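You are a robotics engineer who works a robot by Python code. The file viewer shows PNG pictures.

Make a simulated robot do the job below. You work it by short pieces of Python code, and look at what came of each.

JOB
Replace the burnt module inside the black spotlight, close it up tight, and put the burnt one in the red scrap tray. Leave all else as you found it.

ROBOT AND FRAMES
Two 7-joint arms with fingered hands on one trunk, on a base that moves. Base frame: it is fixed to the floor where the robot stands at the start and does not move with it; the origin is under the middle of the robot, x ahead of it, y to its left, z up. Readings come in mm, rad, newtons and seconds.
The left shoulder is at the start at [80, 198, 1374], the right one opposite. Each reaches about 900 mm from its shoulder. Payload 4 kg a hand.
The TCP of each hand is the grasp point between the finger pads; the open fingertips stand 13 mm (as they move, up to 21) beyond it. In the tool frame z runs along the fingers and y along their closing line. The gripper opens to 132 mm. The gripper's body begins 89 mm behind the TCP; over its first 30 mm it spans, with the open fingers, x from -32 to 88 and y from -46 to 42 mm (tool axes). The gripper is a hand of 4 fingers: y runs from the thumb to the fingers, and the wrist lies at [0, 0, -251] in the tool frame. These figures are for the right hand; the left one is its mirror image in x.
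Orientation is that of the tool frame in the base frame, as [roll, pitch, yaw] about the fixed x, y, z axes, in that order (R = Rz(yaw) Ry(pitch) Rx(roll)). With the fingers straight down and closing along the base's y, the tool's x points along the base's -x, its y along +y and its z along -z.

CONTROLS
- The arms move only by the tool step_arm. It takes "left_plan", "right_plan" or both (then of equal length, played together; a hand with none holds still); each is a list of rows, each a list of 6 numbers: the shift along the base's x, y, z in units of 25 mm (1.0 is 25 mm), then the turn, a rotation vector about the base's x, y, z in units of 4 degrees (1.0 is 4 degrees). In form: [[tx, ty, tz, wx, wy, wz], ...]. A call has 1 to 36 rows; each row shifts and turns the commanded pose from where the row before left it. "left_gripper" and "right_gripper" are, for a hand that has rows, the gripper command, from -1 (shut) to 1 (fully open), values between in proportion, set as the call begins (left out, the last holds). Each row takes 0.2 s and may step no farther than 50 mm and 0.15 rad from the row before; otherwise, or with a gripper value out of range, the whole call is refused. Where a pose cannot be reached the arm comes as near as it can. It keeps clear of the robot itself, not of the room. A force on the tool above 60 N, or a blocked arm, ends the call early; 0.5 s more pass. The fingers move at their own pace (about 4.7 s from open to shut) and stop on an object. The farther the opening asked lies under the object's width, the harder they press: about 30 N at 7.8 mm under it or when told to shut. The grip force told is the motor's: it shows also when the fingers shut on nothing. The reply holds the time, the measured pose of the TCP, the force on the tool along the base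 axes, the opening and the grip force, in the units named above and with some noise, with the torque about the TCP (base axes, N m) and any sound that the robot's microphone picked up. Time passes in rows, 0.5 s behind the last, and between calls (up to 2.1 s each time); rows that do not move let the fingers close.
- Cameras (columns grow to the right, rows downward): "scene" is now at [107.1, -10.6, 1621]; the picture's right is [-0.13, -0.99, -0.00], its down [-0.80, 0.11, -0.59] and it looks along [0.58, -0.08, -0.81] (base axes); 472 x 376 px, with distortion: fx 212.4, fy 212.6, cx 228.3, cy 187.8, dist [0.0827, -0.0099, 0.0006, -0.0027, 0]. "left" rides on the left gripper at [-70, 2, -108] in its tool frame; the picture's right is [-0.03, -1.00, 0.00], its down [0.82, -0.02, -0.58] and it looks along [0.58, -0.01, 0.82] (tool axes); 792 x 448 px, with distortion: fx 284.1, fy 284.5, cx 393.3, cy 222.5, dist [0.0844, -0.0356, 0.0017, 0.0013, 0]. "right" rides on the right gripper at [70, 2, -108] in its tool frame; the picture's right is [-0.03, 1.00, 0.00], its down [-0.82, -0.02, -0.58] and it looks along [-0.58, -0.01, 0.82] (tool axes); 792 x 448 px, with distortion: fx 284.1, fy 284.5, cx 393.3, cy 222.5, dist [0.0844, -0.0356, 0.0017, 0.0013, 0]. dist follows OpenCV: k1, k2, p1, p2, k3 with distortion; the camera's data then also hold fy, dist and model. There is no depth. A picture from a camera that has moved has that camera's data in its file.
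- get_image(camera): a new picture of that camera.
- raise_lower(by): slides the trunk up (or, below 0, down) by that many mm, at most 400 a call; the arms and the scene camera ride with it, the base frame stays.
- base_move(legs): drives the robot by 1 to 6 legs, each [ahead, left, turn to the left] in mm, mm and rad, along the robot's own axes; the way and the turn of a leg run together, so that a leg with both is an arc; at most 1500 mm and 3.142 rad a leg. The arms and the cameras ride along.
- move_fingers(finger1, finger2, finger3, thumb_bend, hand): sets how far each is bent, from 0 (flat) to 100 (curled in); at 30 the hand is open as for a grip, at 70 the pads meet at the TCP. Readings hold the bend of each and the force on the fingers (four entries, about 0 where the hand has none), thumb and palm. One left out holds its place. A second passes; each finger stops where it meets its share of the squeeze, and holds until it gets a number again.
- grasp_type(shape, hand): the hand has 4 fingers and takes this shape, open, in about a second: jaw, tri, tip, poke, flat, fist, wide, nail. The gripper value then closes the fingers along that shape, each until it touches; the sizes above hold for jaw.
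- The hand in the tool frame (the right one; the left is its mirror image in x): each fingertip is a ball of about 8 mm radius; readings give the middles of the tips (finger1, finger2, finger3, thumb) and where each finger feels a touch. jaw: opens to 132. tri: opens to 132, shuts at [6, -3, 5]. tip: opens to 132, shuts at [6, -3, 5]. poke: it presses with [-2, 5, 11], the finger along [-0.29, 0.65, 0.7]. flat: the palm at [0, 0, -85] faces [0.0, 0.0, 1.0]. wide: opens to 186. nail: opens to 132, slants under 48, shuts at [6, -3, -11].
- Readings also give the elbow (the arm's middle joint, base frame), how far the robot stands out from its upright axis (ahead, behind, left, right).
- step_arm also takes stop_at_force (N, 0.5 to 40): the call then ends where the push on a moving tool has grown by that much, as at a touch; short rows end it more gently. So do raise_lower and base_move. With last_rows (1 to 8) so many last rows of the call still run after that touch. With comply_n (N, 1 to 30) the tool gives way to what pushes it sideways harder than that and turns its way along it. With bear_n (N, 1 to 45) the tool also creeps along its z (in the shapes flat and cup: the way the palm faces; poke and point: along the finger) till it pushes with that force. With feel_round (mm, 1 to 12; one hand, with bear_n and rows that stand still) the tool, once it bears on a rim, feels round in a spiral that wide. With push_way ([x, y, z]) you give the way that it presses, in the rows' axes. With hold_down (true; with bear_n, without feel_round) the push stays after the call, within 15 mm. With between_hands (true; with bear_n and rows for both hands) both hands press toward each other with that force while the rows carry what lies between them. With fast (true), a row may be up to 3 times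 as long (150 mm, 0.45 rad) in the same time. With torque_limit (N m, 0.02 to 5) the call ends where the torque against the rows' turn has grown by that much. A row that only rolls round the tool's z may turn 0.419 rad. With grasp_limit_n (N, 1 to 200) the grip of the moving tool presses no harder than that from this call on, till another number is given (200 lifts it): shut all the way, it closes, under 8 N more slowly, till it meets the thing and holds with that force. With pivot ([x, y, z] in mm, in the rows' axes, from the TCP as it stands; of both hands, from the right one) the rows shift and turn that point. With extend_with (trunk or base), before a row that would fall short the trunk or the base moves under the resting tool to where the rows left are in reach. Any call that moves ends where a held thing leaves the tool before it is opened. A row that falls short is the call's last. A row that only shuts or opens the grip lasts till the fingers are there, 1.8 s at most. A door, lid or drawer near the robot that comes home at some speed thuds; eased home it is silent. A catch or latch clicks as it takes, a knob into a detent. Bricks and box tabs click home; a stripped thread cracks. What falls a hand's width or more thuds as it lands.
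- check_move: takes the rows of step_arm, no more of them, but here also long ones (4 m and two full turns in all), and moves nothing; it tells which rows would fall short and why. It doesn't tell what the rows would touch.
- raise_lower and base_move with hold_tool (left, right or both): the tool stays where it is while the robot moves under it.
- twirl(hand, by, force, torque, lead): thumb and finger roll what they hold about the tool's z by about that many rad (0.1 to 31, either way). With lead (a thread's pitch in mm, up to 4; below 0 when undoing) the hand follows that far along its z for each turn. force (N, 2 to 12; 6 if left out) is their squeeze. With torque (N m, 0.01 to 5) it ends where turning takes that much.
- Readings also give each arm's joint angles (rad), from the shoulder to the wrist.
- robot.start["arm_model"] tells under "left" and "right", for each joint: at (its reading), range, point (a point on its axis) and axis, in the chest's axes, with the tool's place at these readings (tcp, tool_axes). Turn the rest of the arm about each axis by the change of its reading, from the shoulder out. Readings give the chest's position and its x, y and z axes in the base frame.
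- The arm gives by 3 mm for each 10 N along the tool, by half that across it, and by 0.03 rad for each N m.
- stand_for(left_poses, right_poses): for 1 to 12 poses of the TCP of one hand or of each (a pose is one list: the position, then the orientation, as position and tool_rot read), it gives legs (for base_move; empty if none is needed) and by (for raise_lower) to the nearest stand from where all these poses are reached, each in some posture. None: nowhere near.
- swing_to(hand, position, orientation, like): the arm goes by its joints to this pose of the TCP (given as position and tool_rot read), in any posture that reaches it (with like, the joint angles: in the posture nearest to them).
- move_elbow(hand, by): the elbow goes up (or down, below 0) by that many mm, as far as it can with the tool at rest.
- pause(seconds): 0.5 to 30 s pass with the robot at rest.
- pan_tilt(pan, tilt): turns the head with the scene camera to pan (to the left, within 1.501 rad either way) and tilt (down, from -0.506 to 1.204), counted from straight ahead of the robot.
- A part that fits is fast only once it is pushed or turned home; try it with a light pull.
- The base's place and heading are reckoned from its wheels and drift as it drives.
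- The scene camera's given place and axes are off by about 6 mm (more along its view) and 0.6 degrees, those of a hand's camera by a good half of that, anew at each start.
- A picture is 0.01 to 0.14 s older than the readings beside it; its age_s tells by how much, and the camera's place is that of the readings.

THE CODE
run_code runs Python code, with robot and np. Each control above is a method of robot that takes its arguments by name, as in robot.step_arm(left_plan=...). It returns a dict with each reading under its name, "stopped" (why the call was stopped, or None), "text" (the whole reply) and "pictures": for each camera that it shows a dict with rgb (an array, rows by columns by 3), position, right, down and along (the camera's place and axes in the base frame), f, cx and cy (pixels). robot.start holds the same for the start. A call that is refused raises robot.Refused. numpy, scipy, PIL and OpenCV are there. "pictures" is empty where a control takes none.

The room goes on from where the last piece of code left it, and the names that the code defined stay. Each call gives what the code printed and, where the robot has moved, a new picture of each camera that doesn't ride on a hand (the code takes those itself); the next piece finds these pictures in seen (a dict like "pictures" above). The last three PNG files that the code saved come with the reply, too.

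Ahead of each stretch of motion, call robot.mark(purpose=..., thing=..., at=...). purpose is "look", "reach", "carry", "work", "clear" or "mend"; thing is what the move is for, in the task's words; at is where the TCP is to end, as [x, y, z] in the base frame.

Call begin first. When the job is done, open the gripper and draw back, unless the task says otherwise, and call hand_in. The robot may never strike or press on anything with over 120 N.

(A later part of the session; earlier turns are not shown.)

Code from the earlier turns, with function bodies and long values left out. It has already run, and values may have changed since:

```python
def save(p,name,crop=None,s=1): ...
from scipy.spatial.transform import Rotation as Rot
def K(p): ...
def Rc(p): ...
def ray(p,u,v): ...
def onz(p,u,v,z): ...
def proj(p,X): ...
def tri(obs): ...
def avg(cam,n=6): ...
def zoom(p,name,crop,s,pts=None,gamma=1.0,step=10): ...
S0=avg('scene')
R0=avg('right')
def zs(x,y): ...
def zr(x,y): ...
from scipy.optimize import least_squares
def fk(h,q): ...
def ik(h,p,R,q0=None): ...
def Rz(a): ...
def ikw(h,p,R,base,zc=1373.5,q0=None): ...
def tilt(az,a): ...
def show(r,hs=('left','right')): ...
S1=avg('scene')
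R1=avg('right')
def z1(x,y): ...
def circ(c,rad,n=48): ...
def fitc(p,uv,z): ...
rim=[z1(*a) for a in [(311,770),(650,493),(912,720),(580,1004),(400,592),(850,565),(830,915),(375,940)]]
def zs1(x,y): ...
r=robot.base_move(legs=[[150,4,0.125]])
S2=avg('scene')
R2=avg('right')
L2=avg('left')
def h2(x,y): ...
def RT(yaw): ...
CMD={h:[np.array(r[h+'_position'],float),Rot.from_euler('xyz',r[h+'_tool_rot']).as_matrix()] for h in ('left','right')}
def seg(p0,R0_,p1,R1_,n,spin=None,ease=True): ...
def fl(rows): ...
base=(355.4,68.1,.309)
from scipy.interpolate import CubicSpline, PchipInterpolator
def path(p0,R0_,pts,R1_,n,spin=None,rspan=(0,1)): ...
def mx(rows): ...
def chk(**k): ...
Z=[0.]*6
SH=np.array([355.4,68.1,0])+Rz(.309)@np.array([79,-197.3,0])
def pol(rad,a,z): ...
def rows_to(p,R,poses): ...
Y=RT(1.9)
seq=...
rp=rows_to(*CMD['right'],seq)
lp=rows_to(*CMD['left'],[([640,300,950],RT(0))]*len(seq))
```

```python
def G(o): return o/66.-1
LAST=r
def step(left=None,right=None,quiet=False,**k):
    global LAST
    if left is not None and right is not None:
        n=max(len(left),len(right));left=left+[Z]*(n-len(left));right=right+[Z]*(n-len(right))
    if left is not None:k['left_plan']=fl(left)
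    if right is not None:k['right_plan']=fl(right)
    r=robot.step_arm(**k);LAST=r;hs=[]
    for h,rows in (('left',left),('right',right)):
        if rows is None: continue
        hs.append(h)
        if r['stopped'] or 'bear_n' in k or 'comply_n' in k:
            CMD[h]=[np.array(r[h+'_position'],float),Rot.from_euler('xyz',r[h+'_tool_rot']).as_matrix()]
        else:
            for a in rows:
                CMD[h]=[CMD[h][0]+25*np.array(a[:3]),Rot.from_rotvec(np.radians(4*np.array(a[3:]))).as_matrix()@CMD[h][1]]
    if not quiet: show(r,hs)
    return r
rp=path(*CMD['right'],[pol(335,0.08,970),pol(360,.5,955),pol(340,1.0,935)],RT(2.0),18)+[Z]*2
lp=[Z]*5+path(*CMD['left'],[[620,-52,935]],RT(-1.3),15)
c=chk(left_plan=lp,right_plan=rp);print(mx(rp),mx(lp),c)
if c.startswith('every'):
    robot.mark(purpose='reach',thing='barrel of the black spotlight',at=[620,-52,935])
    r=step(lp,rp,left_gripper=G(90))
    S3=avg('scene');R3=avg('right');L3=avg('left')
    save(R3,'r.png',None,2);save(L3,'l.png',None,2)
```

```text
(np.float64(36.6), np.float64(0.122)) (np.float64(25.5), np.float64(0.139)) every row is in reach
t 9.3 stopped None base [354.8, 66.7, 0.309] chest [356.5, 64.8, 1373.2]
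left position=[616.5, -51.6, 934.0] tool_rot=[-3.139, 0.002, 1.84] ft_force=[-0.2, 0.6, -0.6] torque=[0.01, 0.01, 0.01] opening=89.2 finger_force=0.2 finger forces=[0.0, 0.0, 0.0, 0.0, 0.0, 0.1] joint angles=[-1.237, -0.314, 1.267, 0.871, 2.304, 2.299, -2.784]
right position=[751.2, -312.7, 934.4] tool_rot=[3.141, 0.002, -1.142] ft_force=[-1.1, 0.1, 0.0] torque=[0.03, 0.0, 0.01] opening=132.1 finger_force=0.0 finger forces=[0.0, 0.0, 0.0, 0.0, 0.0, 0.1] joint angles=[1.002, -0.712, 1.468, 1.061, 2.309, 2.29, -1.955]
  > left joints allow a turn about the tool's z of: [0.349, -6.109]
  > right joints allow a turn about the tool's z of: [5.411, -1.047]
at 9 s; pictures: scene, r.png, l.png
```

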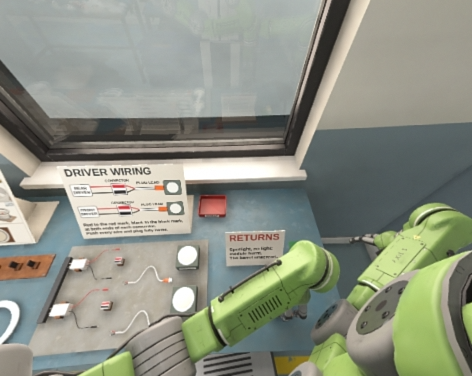

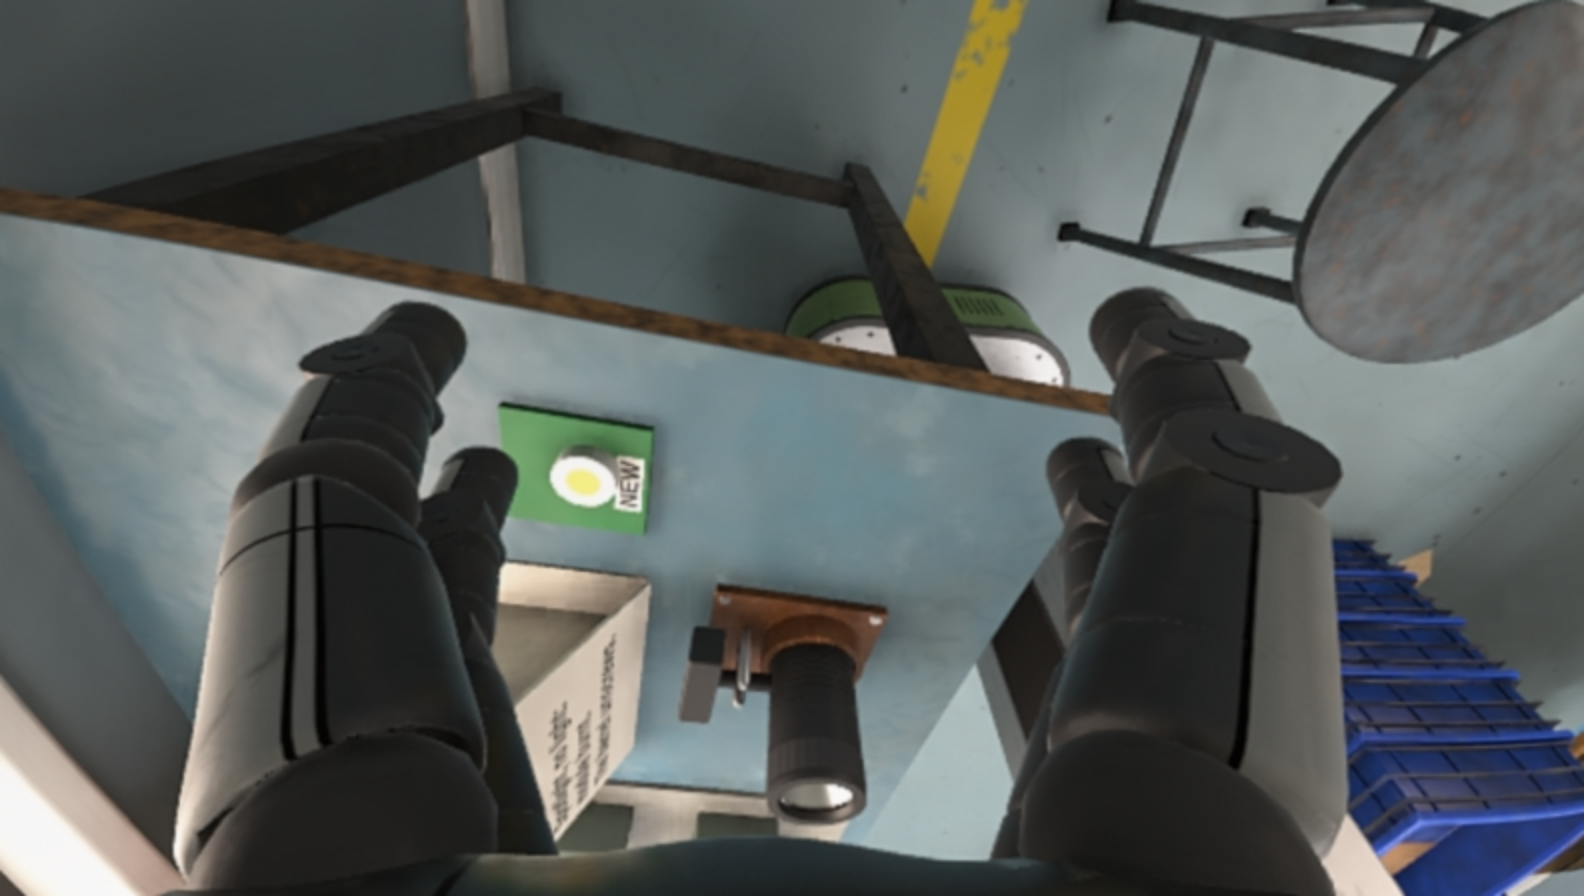

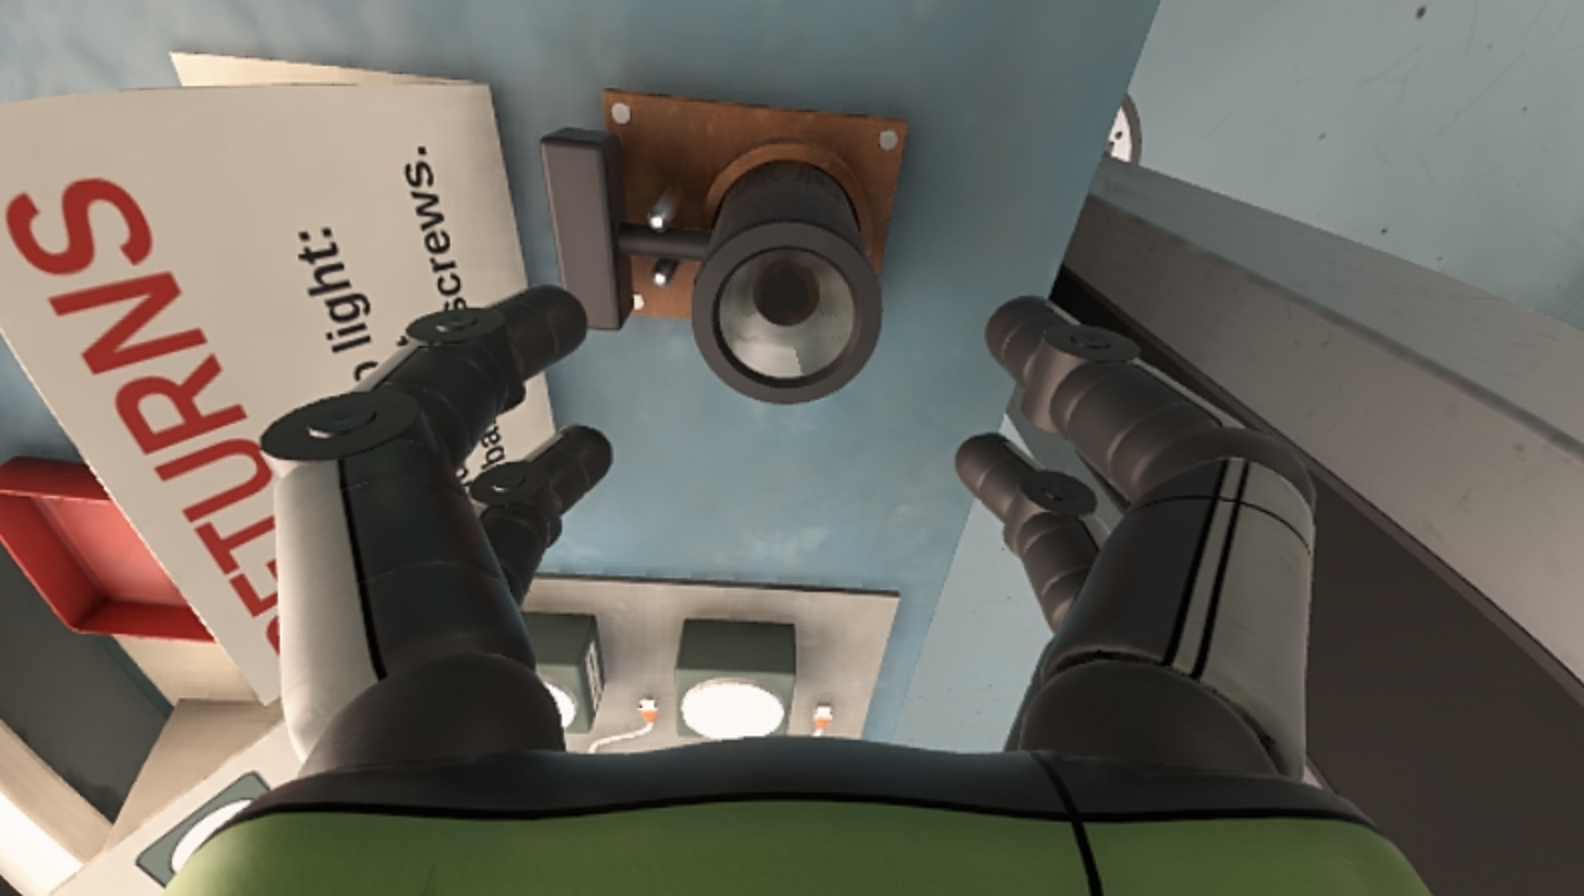

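```python
rr=[robot.get_image(camera='left') for i in range(5)]
for q in rr: print(q.get('t'),q.get('left_position'),q.get('left_tool_rot'),q['pictures']['left']['position'],q['pictures']['left']['along'])
print(list(rr[0].keys()),rr[0]['text'][:300]);print(r['left_fingertips'],r['right_fingertips'])
zoom(L3,'l.png',(260,30,470,210),7,gamma=0.7)
zoom(R3,'r.png',(240,190,460,420),6,gamma=0.6)
```

```text
None None None [ 638.  -117.2 1042.9] [-0.168  0.553 -0.816]
None None None [ 638.  -117.2 1042.9] [-0.168  0.553 -0.816]
None None None [ 638.  -117.2 1042.9] [-0.168  0.553 -0.816]
None None None [ 638.  -117.2 1042.9] [-0.168  0.553 -0.816]
None None None [ 638.  -117.2 1042.9] [-0.168  0.553 -0.816]
['stopped', 'text', 'taken', 'pictures'] taken
[[-17.7, 52.2, 5.9], [17.7, 53.1, 6.4], [18.1, -53.5, 5.5], [-18.2, -51.3, 5.6]] [[18.3, 73.8, 4.4], [-18.0, 74.2, 5.4], [-18.0, -73.3, 4.7], [18.1, -73.6, 5.0]]
at 9 s; pictures: l.png, r.png
```

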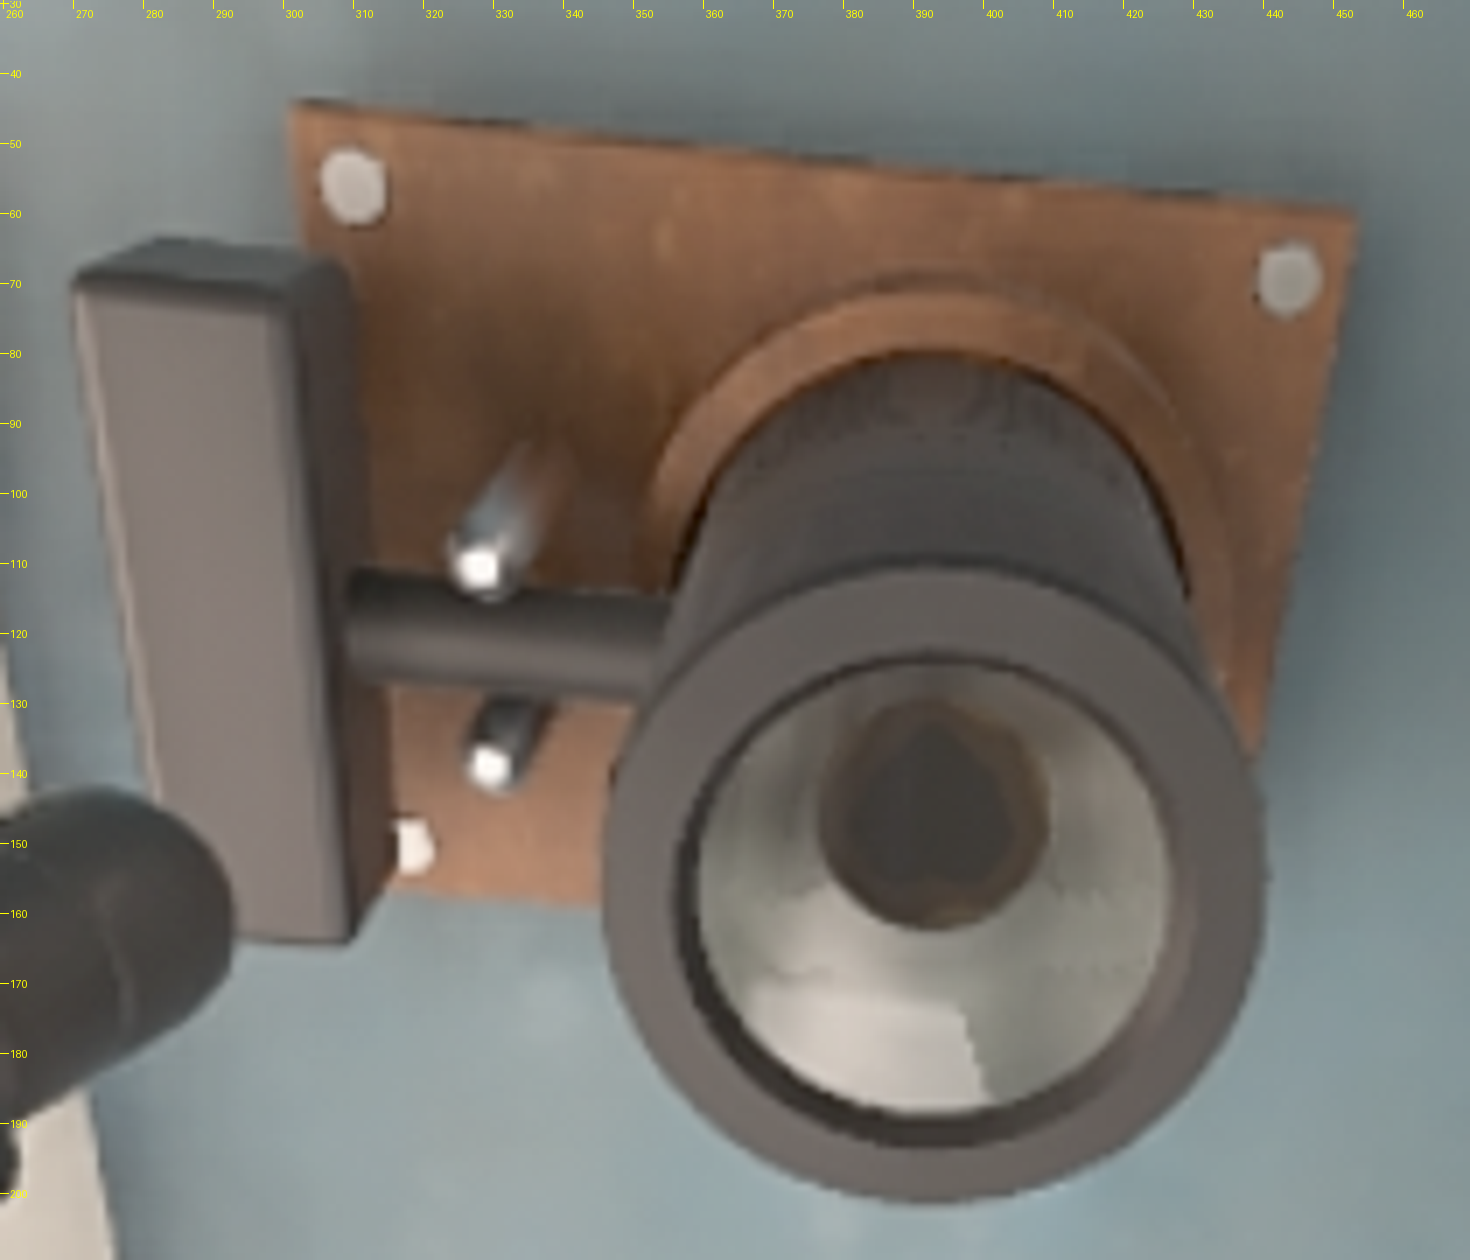

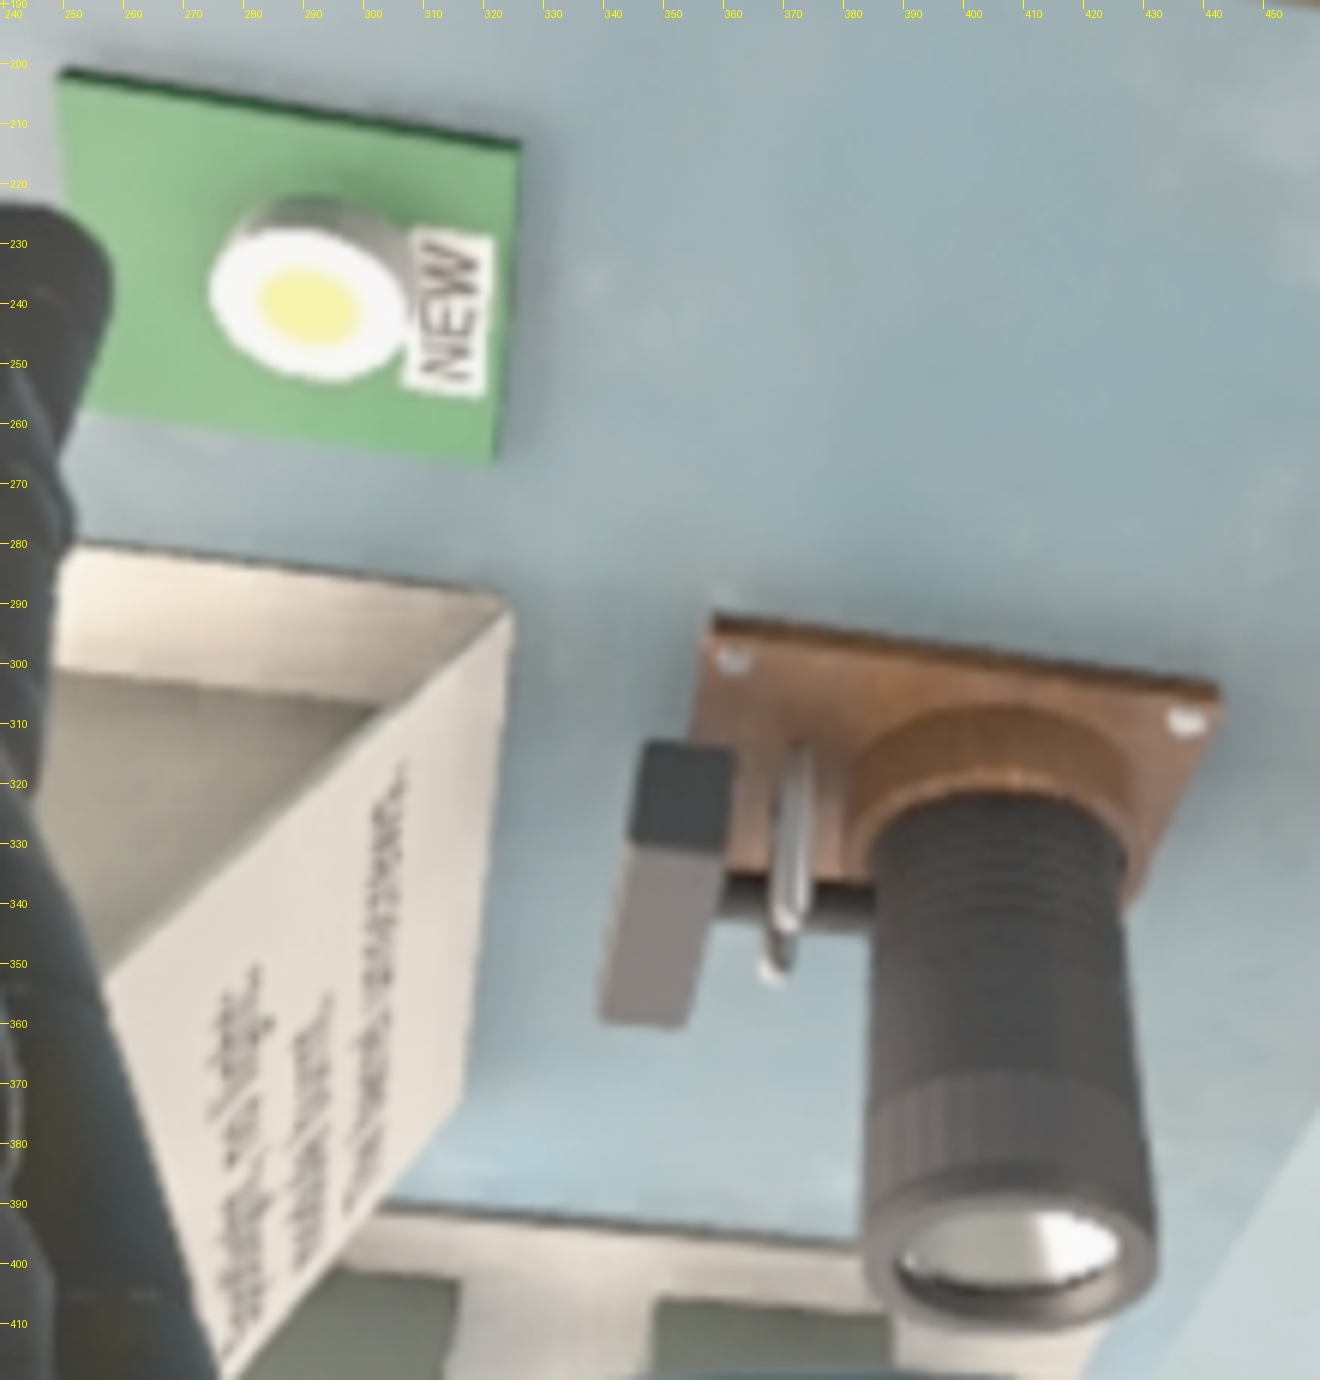

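```python
def zz(x0,y0,s): return lambda x,y:(x0+x/s-.5,y0+y/s-.5)
zL3=zz(260,30,7);zR3=zz(240,190,6);zL2=zz(520,90,7);zR2=zz(190,0,6);zS2=zz(180,180,8)
V={'L3':(L3,'left',2),'R3':(R3,'right',2),'L2':(L2,'left',2),'R2':(R2,'right',2),'R1':(R1,'right',1),'R0':(R0,'right',0),'S2':(S2,'scene',2),'S1':(S1,'scene',1),'S0':(S0,'scene',0)}
OB=[('sBR','L3',zL3(353,186)),('sFR','L3',zL3(1289,280)),('sBL','L3',zL3(407,845)),('sBR','R3',zR3(733,660)),('sFR','R3',zR3(1186,720)),
('sBL','L2',zL2(464,209)),('sFL','L2',zL2(186,748)),('sBL','R2',zR2(1407,237)),('sFR','R1',z1(202,90)),('sFL','R1',z1(826,57)),('sBR','R1',z1(233,816)),
('sFR','R0',zr(553,253)),('sFL','R0',zr(935,202)),('sBR','R0',zr(597,556)),('sFR','S2',zS2(885,1072)),('sFL','S2',zS2(699,1075)),('sBL','S2',zS2(666,793)),
('sFR','S0',zs(1023,812)),('sFL','S0',zs(846,865)),('sBL','S0',zs(769,659)),('sFR','S1',zs1(1135,1083)),('sFL','S1',zs1(960,1113)),('sBL','S1',zs1(911,874)),
('spare','R3',zR3(310,306)),('spare','R2',zR2(285,799)),('spare','R1',(330,271.5)),('spare','R0',zr(273,838)),('spare','S0',zs(1071,390)),
('mFR','R3',zR3(521,153)),('mFR','R2',zR2(52,538)),('mFR','R0',zr(130,737)),('mFL','R3',zR3(496,464)),('mFL','R2',zR2(587,596)),('mFL','R0',zr(428,700)),
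('signBR','L3',h2(489,85)),('signBR','R3',zR3(514,610)),('signBR','R2',zR2(855,571)),('signBR','R1',z1(218,1057)),('signBR','L2',h2(1362,165)),('signBR','S2',zS2(820,678)),
('signBL','R2',h2(1101,224)),('signBL','L2',h2(990,117)),('signBL','R3',zR3(462,1102)),('signBL','S2',zS2(376,690)),
('signTR','R2',h2(616,489)),('signTR','R1',(399,371)),('signTR','S1',zs1(1045,465)),('signTR','S0',zs(848,197)),
('trBR','S2',zS2(374,121)),('trBR','S1',zs1(570,287)),('trBR','R2',h2(947,653)),('trFR','S2',zS2(372,275)),('trFR','S1',zs1(580,430)),('trFR','R2',h2(985,558))]
RIM=[('top','L3',[zL3(*a) for a in [(601,870),(1268,880),(935,1205),(935,563),(700,1110),(1170,1112),(700,650),(1170,652)]]),('top','R1',rim),
('top','R3',[zR3(*a) for a in [(863,1250),(1159,1250),(1010,1333),(1010,1172),(900,1310),(1120,1311)]]),('top','L2',[zL2(*a) for a in [(1074,830),(1040,925),(950,995),(860,1024)]])]
CN=['left','right','scene']
def corr(p,c,od=None,jit=None):
    q=dict(p);R=Rc(p);U,_,Vt=np.linalg.svd(R);R=U@Vt
    pos=p['position']+R@c[:3];R=R@Rot.from_rotvec(c[3:]).as_matrix()
    if od is not None: pos=Rz(od[2])@(pos-[355,68,0])+[355+od[0],68+od[1],0];R=Rz(od[2])@R
    if jit is not None: pos=pos+jit[:3];R=Rot.from_rotvec(jit[3:]).as_matrix()@R
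    q['position']=pos;q['right'],q['down'],q['along']=R.T;return q
def BA(cinit):
    names=sorted({o[0] for o in OB});vs=list(V);cn=sorted({o[0] for o in RIM})
    X0=[tri([(V[v][0],*uv) for n_,v,uv in OB if n_==n])[0] for n in names]
    sig=np.r_[[2.5]*3,[.005]*3,[2.5]*3,[.005]*3,[5]*3,[.009]*3,8,8,.012,4,4,.007,np.tile([.7]*3+[.002]*3,len(vs))]
    x0=np.r_[0*sig,np.ravel(X0),np.ravel([cinit[n] for n in cn])];m=len(sig)
    def un(x):
        y=x[:m]*sig;C={c:y[6*i:6*i+6] for i,c in enumerate(CN)};od=[y[18:21],y[21:24],None]
        W={v:corr(V[v][0],C[V[v][1]],od[V[v][2]],y[24+6*i:30+6*i]) for i,v in enumerate(vs)}
        return C,od,W,dict(zip(names,x[m:m+3*len(names)].reshape(-1,3))),dict(zip(cn,x[m+3*len(names):].reshape(-1,4)))
    def f(x):
        C,od,W,X,Ci=un(x);e=[x[:m]]
        for n,v,uv in OB: e.append((proj(W[v],X[n])[0]-uv)/(.4 if n[:2] not in('si','tr') else 1.))
        for n,v,uvs in RIM:
            c=Ci[n];sc=W[v]['f']/np.linalg.norm(c[:3]-W[v]['position'])
            e.append([(np.linalg.norm(onz(W[v],*uv,c[2])[:2]-c[:2])-c[3])*sc/.7 for uv in uvs])
        e.append([(X[a][2]-X['sBR'][2])/.3 for a in('sFR','sFL','sBL')])
        return np.concatenate(e)
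    s=least_squares(f,x0,loss='soft_l1',max_nfev=25);print('rms',np.sqrt(np.mean(s.fun[m:]**2)));return un(s.x)
CAL,od,W,X,Ci=BA({'top':[620,-52,880,30]})
print(CAL,od,Ci)
for k in X:print(k,X[k])
```

```text
rms 0.6669657302755557
{'left': array([ 1.187,  2.855, -5.927, -0.   , -0.   ,  0.004]), 'right': array([ 2.624, -1.191,  2.093, -0.004,  0.003,  0.   ]), 'scene': array([ 1.032,  1.211,  7.065, -0.004,  0.003,  0.002])} [array([-2.176,  0.059,  0.007]), array([-0.32 ,  0.621,  0.003]), None] {'top': array([616.994, -53.063, 888.135,  28.823])}
mFL [ 756.766 -110.353  784.222]
mFR [ 772.457 -188.387  784.476]
sBL [675.76   -1.562 787.614]
sBR [691.357 -76.008 787.699]
sFL [572.03  -22.976 787.73 ]
sFR [587.3   -97.606 787.693]
signBL [698.027 134.479 786.737]
signBR [740.471 -70.213 786.039]
signTR [815.881 -54.421 913.873]
spare [ 798.32  -150.605  797.547]
trBR [996.061 189.156 814.285]
trFR [901.686 173.824 808.988]
at 9 s; pictures: none, as the robot has not moved
```

```python
def pos(h): return np.array(LAST[h+'_position'],float)
def rot(h): return Rot.from_euler('xyz',LAST[h+'_tool_rot']).as_matrix()
def sync(h): CMD[h]=[pos(h),rot(h)]
sync('left');sync('right')
robot.mark(purpose='reach',thing='barrel of the black spotlight',at=[617,-53,876])
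r=step(path(*CMD['left'],[[617,-53,876]],RT(-1.3),6),left_gripper=G(68))
L4=avg('left',4);R4=avg('right',4)
q=corr(L4,CAL['left'])
tips=np.array(r['left_fingertips'])@rot('left').T+pos('left')
zoom(L4,'l.png',(250,110,540,330),5,gamma=0.7,pts=np.vstack([proj(q,circ(Ci['top'][:3],Ci['top'][3])),proj(q,tips)]))
q=corr(R4,CAL['right'])
zoom(R4,'r.png',(320,280,500,440),6,gamma=0.6,pts=proj(q,tips))
```

```text
t 11.0 stopped None base [354.8, 66.7, 0.309] chest [356.4, 64.9, 1373.2]
left position=[617.8, -52.8, 877.9] tool_rot=[-3.139, 0.002, 1.84] ft_force=[0.6, -0.2, 0.0] torque=[0.02, 0.0, -0.01] opening=67.0 finger_force=0.1 finger forces=[0.1, 0.0, 0.1, 0.0, 0.1, 0.0] joint angles=[-1.237, -0.26, 1.087, 0.88, 2.419, 2.11, -2.667]
  > left joints allow a turn about the tool's z of: [0.349, -5.934]
at 11 s; pictures: scene, l.png, r.png
```

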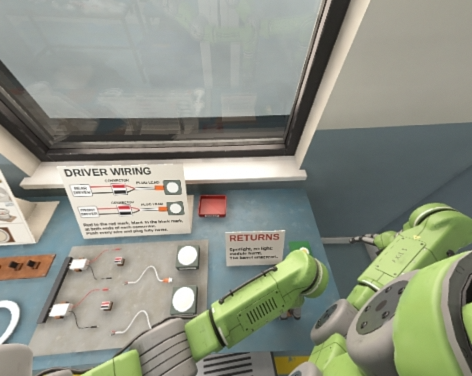

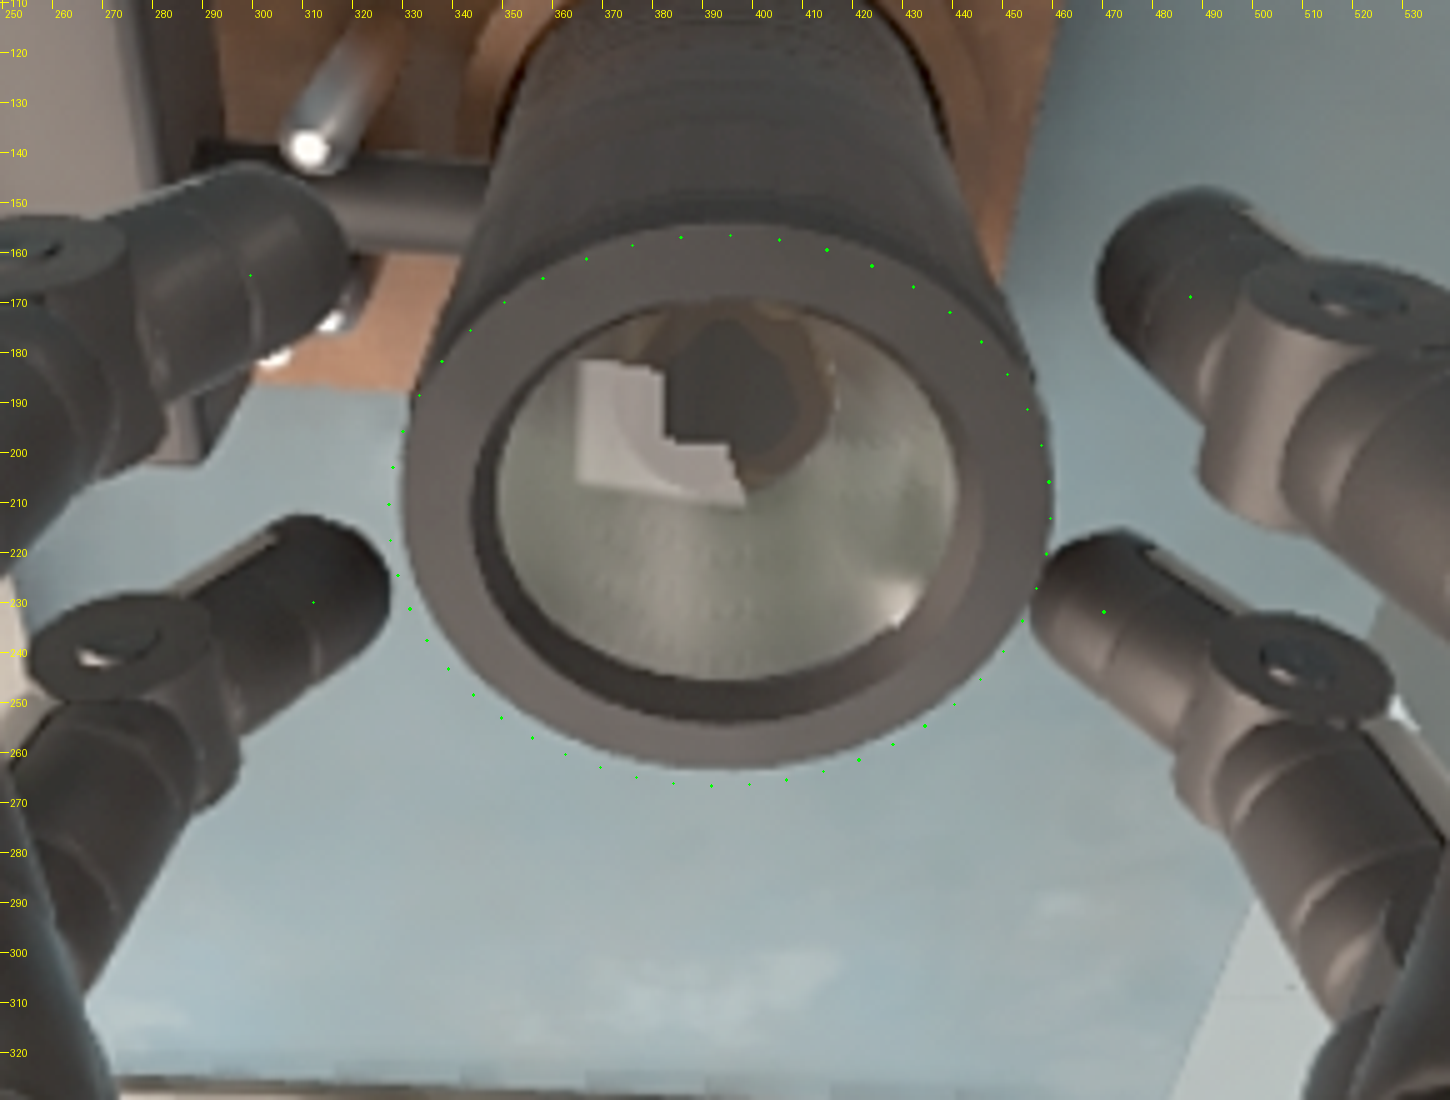

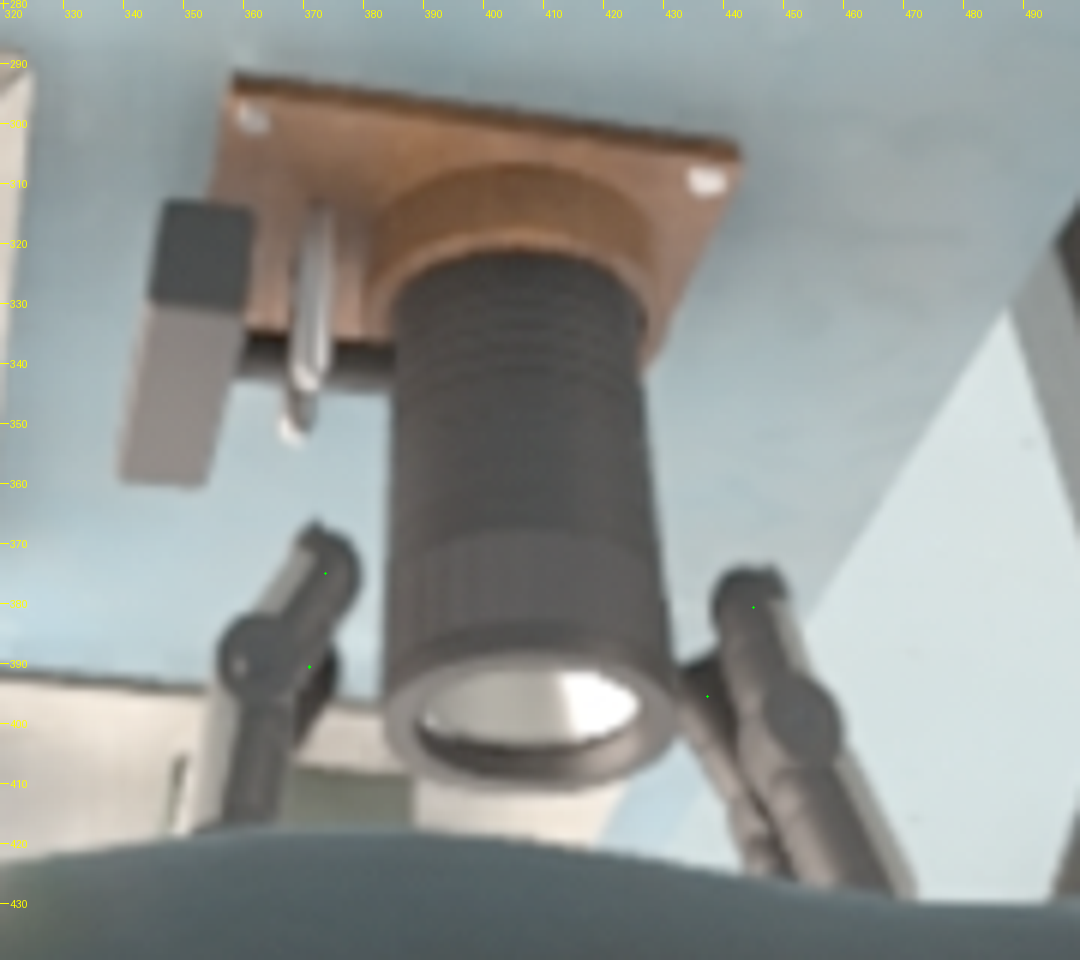

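```python
zL4=zz(250,110,5)
V['L4']=(L4,'left',2)
RIM.append(('top','L4',[zL4(*a) for a in [(402,485),(1054,500),(725,770),(728,222),(500,690),(950,695),(500,297),(950,296)]]))
CAL,od,W,X,Ci=BA({'top':[617,-53,886,29]});print(CAL,Ci,X['spare'],X['sBR'])
r=step([[-.4/25,-.3/25,-1.5/25,0,0,0]]+[Z]*6,left_gripper=-1)
print(r['left_fingertips'])
```

```text
rms 0.6818202680982964
{'left': array([ 0.761,  2.651, -6.219,  0.   , -0.   ,  0.003]), 'right': array([ 2.889, -1.485,  2.677, -0.003,  0.002,  0.   ]), 'scene': array([ 1.424,  0.911,  3.272, -0.003,  0.002,  0.001])} {'top': array([617.185, -53.313, 887.013,  28.854])} [ 798.619 -151.094  796.656] [691.755 -76.37  786.517]
t 13.5 stopped None base [354.8, 66.7, 0.309] chest [356.7, 64.8, 1373.1]
left position=[617.6, -54.1, 875.7] tool_rot=[-3.137, 0.002, 1.84] ft_force=[-0.5, 0.8, -1.4] torque=[0.01, 0.05, 0.01] opening=41.7 finger_force=29.6 finger forces=[30.7, 29.7, 26.3, 0.1, 28.7, 0.0] joint angles=[-1.241, -0.255, 1.082, 0.88, 2.424, 2.105, -2.662]
  > left_mean force: [-0.04, -0.04, -0.03]
  > left_touch: [[-16.1, 24.7, 4.7], [15.8, 24.0, 4.6], [16.3, -22.6, 3.8], [-17.6, -23.7, 4.1]]
  > right_mean force: [0.01, 0.1, -0.11]
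  > left joints allow a turn about the tool's z of: [0.349, -5.76]
[[-17.9, 28.8, 4.3], [18.9, 27.9, 4.7], [18.4, -26.9, 3.6], [-20.8, -26.7, 4.6]]
at 13 s; pictures: scene
```

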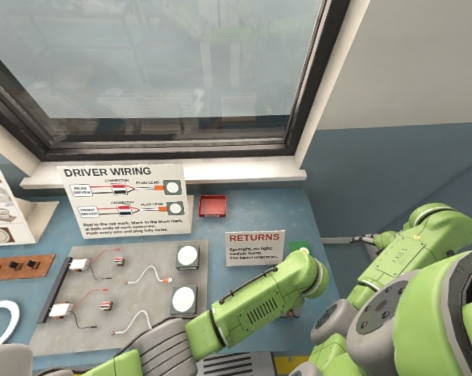

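```python
def spin(a,n,dz=0.,dxy=(0,0)): return [[dxy[0]/25/n,dxy[1]/25/n,dz/25/n,0,0,np.degrees(a)/4/n]]*n
def look(n=3):
    global Ln,Rn
    Ln=avg('left',n);Rn=avg('right',n)
    save(Ln,'l.png',None,1.5);zoom(Rn,'r.png',(320,280,500,440),5,gamma=0.55)
L5=avg('left',4);R5=avg('right',4);P5=pos('left')
robot.mark(purpose='work',thing='barrel of the black spotlight',at=[617,-54,878])
r=step(spin(0.8,8,0.3),torque_limit=3.0)
look()
```

```text
t 15.5 stopped None base [354.8, 66.7, 0.309] chest [356.7, 64.6, 1373.1]
left position=[617.5, -54.3, 875.7] tool_rot=[3.141, -0.004, 2.643] ft_force=[-0.2, -1.0, -1.1] torque=[-0.05, 0.0, -0.02] opening=41.7 finger_force=30.3 finger forces=[31.6, 30.6, 27.1, 0.0, 31.5, 0.0] joint angles=[-1.241, -0.213, 0.977, 0.974, 2.388, 2.164, -1.89]
  > left_touch: [[-15.6, 24.9, 4.8], [15.2, 24.0, 5.1], [16.1, -23.2, 4.4], [-16.8, -24.8, 3.3]]
  > left joints allow a turn about the tool's z of: [1.222, -5.061]
at 15 s; pictures: scene, l.png, r.png
```

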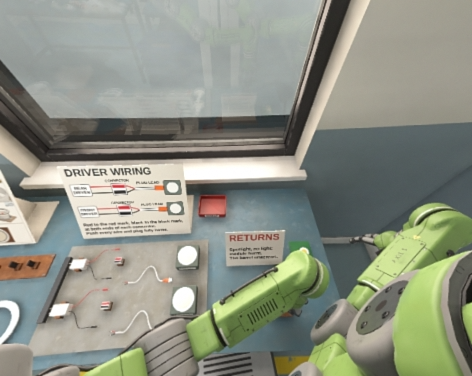

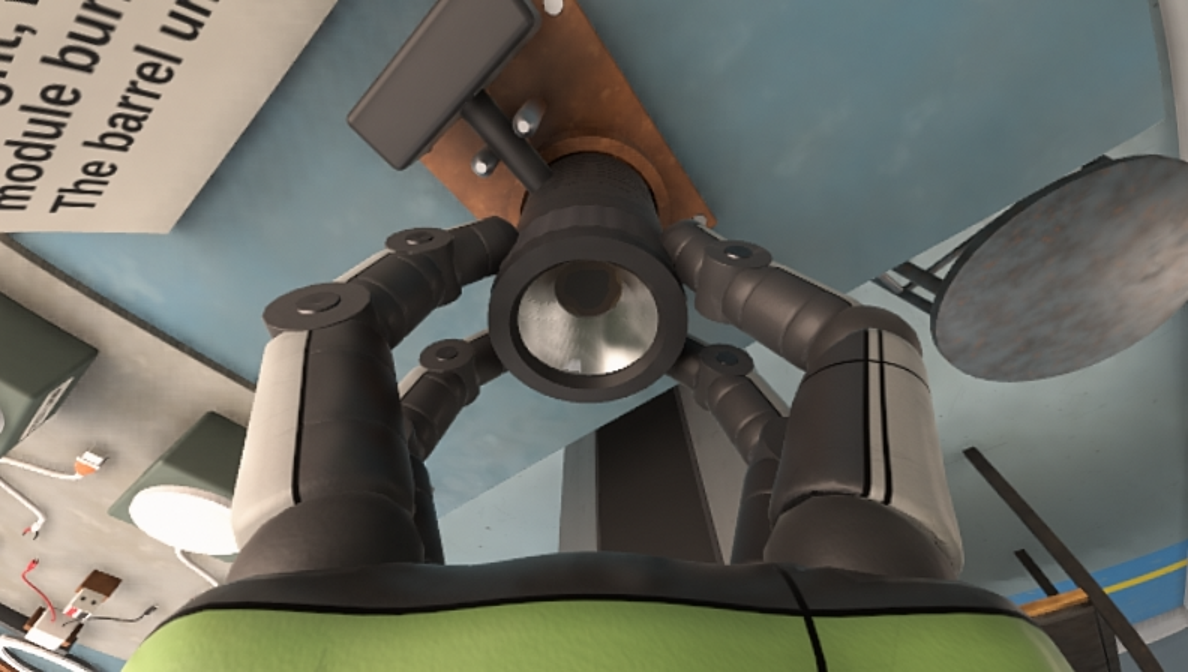

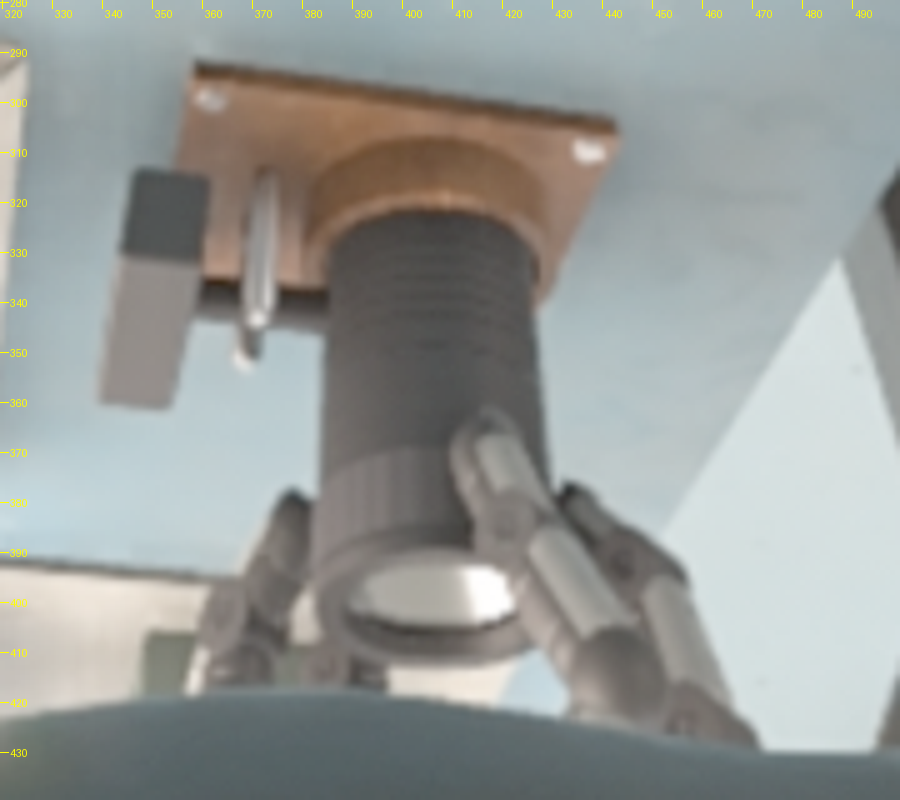

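```python
r=step(spin(4.75,16,1.9)+[Z]*3,torque_limit=1.5)
look()
```

```text
t 19.8 stopped None base [354.8, 66.7, 0.309] chest [356.7, 64.7, 1373.1]
left position=[617.9, -53.8, 878.9] tool_rot=[3.141, -0.002, 1.113] ft_force=[-0.5, 0.1, -4.5] torque=[0.04, 0.03, 0.0] opening=41.8 finger_force=29.9 finger forces=[31.1, 31.1, 27.2, 0.0, 31.4, 0.0] joint angles=[-1.243, 0.072, 0.34, 1.489, 2.206, 2.435, 2.681]
  > left_mean force: [0.03, -0.22, -4.29]
  > left_touch: [[-15.7, 24.9, 5.3], [15.4, 24.6, 4.4], [16.0, -22.9, 4.9], [-17.0, -23.8, 4.7]]
  > right_mean force: [-0.11, -0.09, -0.01]
  > left joints allow a turn about the tool's z of: [5.934, -0.349]
at 20 s; pictures: scene, l.png, r.png
```

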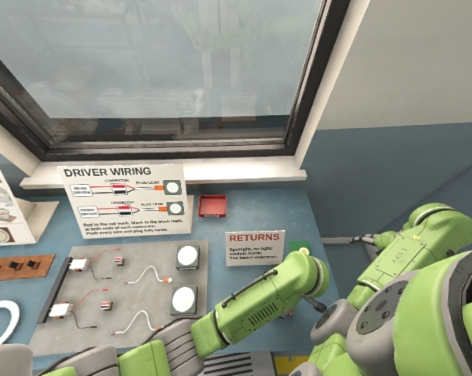

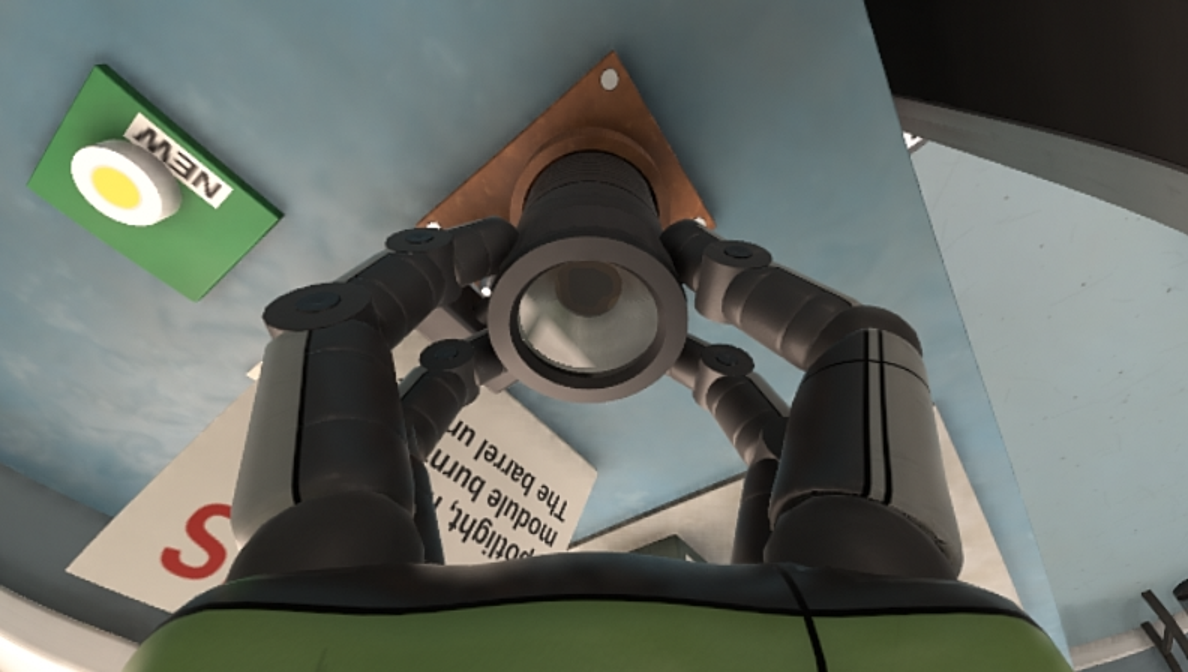

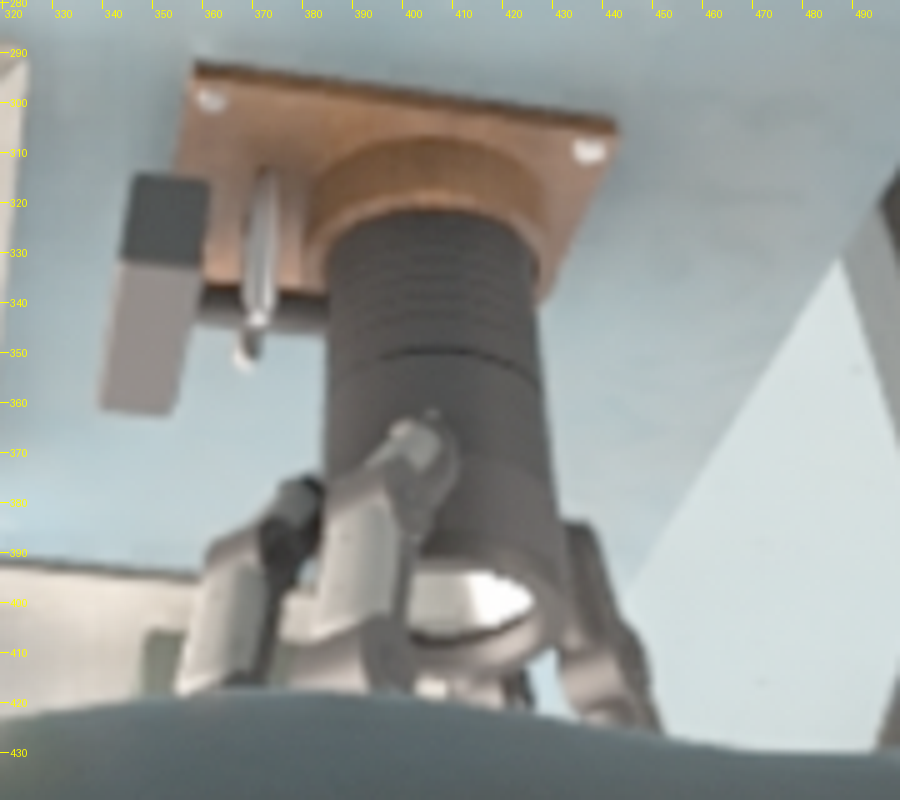

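```python
L6,R6=Ln,Rn
r=step([[0,0,-1.3/25,0,0,0]],quiet=True);print(pos('left'),r['left_ft_force'])
r=step([Z]*2+spin(-5.55,14),left_gripper=G(64))
look()
```

```text
[618.5 -54.2 878.5] [-1.1, 0.9, -4.2]
t 26.0 stopped None base [354.8, 66.7, 0.309] chest [356.3, 65.0, 1373.1]
left position=[617.8, -54.4, 876.5] tool_rot=[-3.141, -0.001, 1.849] ft_force=[0.8, -0.3, 0.1] torque=[-0.01, 0.03, 0.03] opening=63.8 finger_force=0.1 finger forces=[0.0, 0.0, 0.0, 0.1, 0.0, 0.0] joint angles=[-1.244, -0.23, 1.016, 0.941, 2.4, 2.142, -2.67]
  > left joints allow a turn about the tool's z of: [0.349, -5.76]
at 26 s; pictures: scene, l.png, r.png
```

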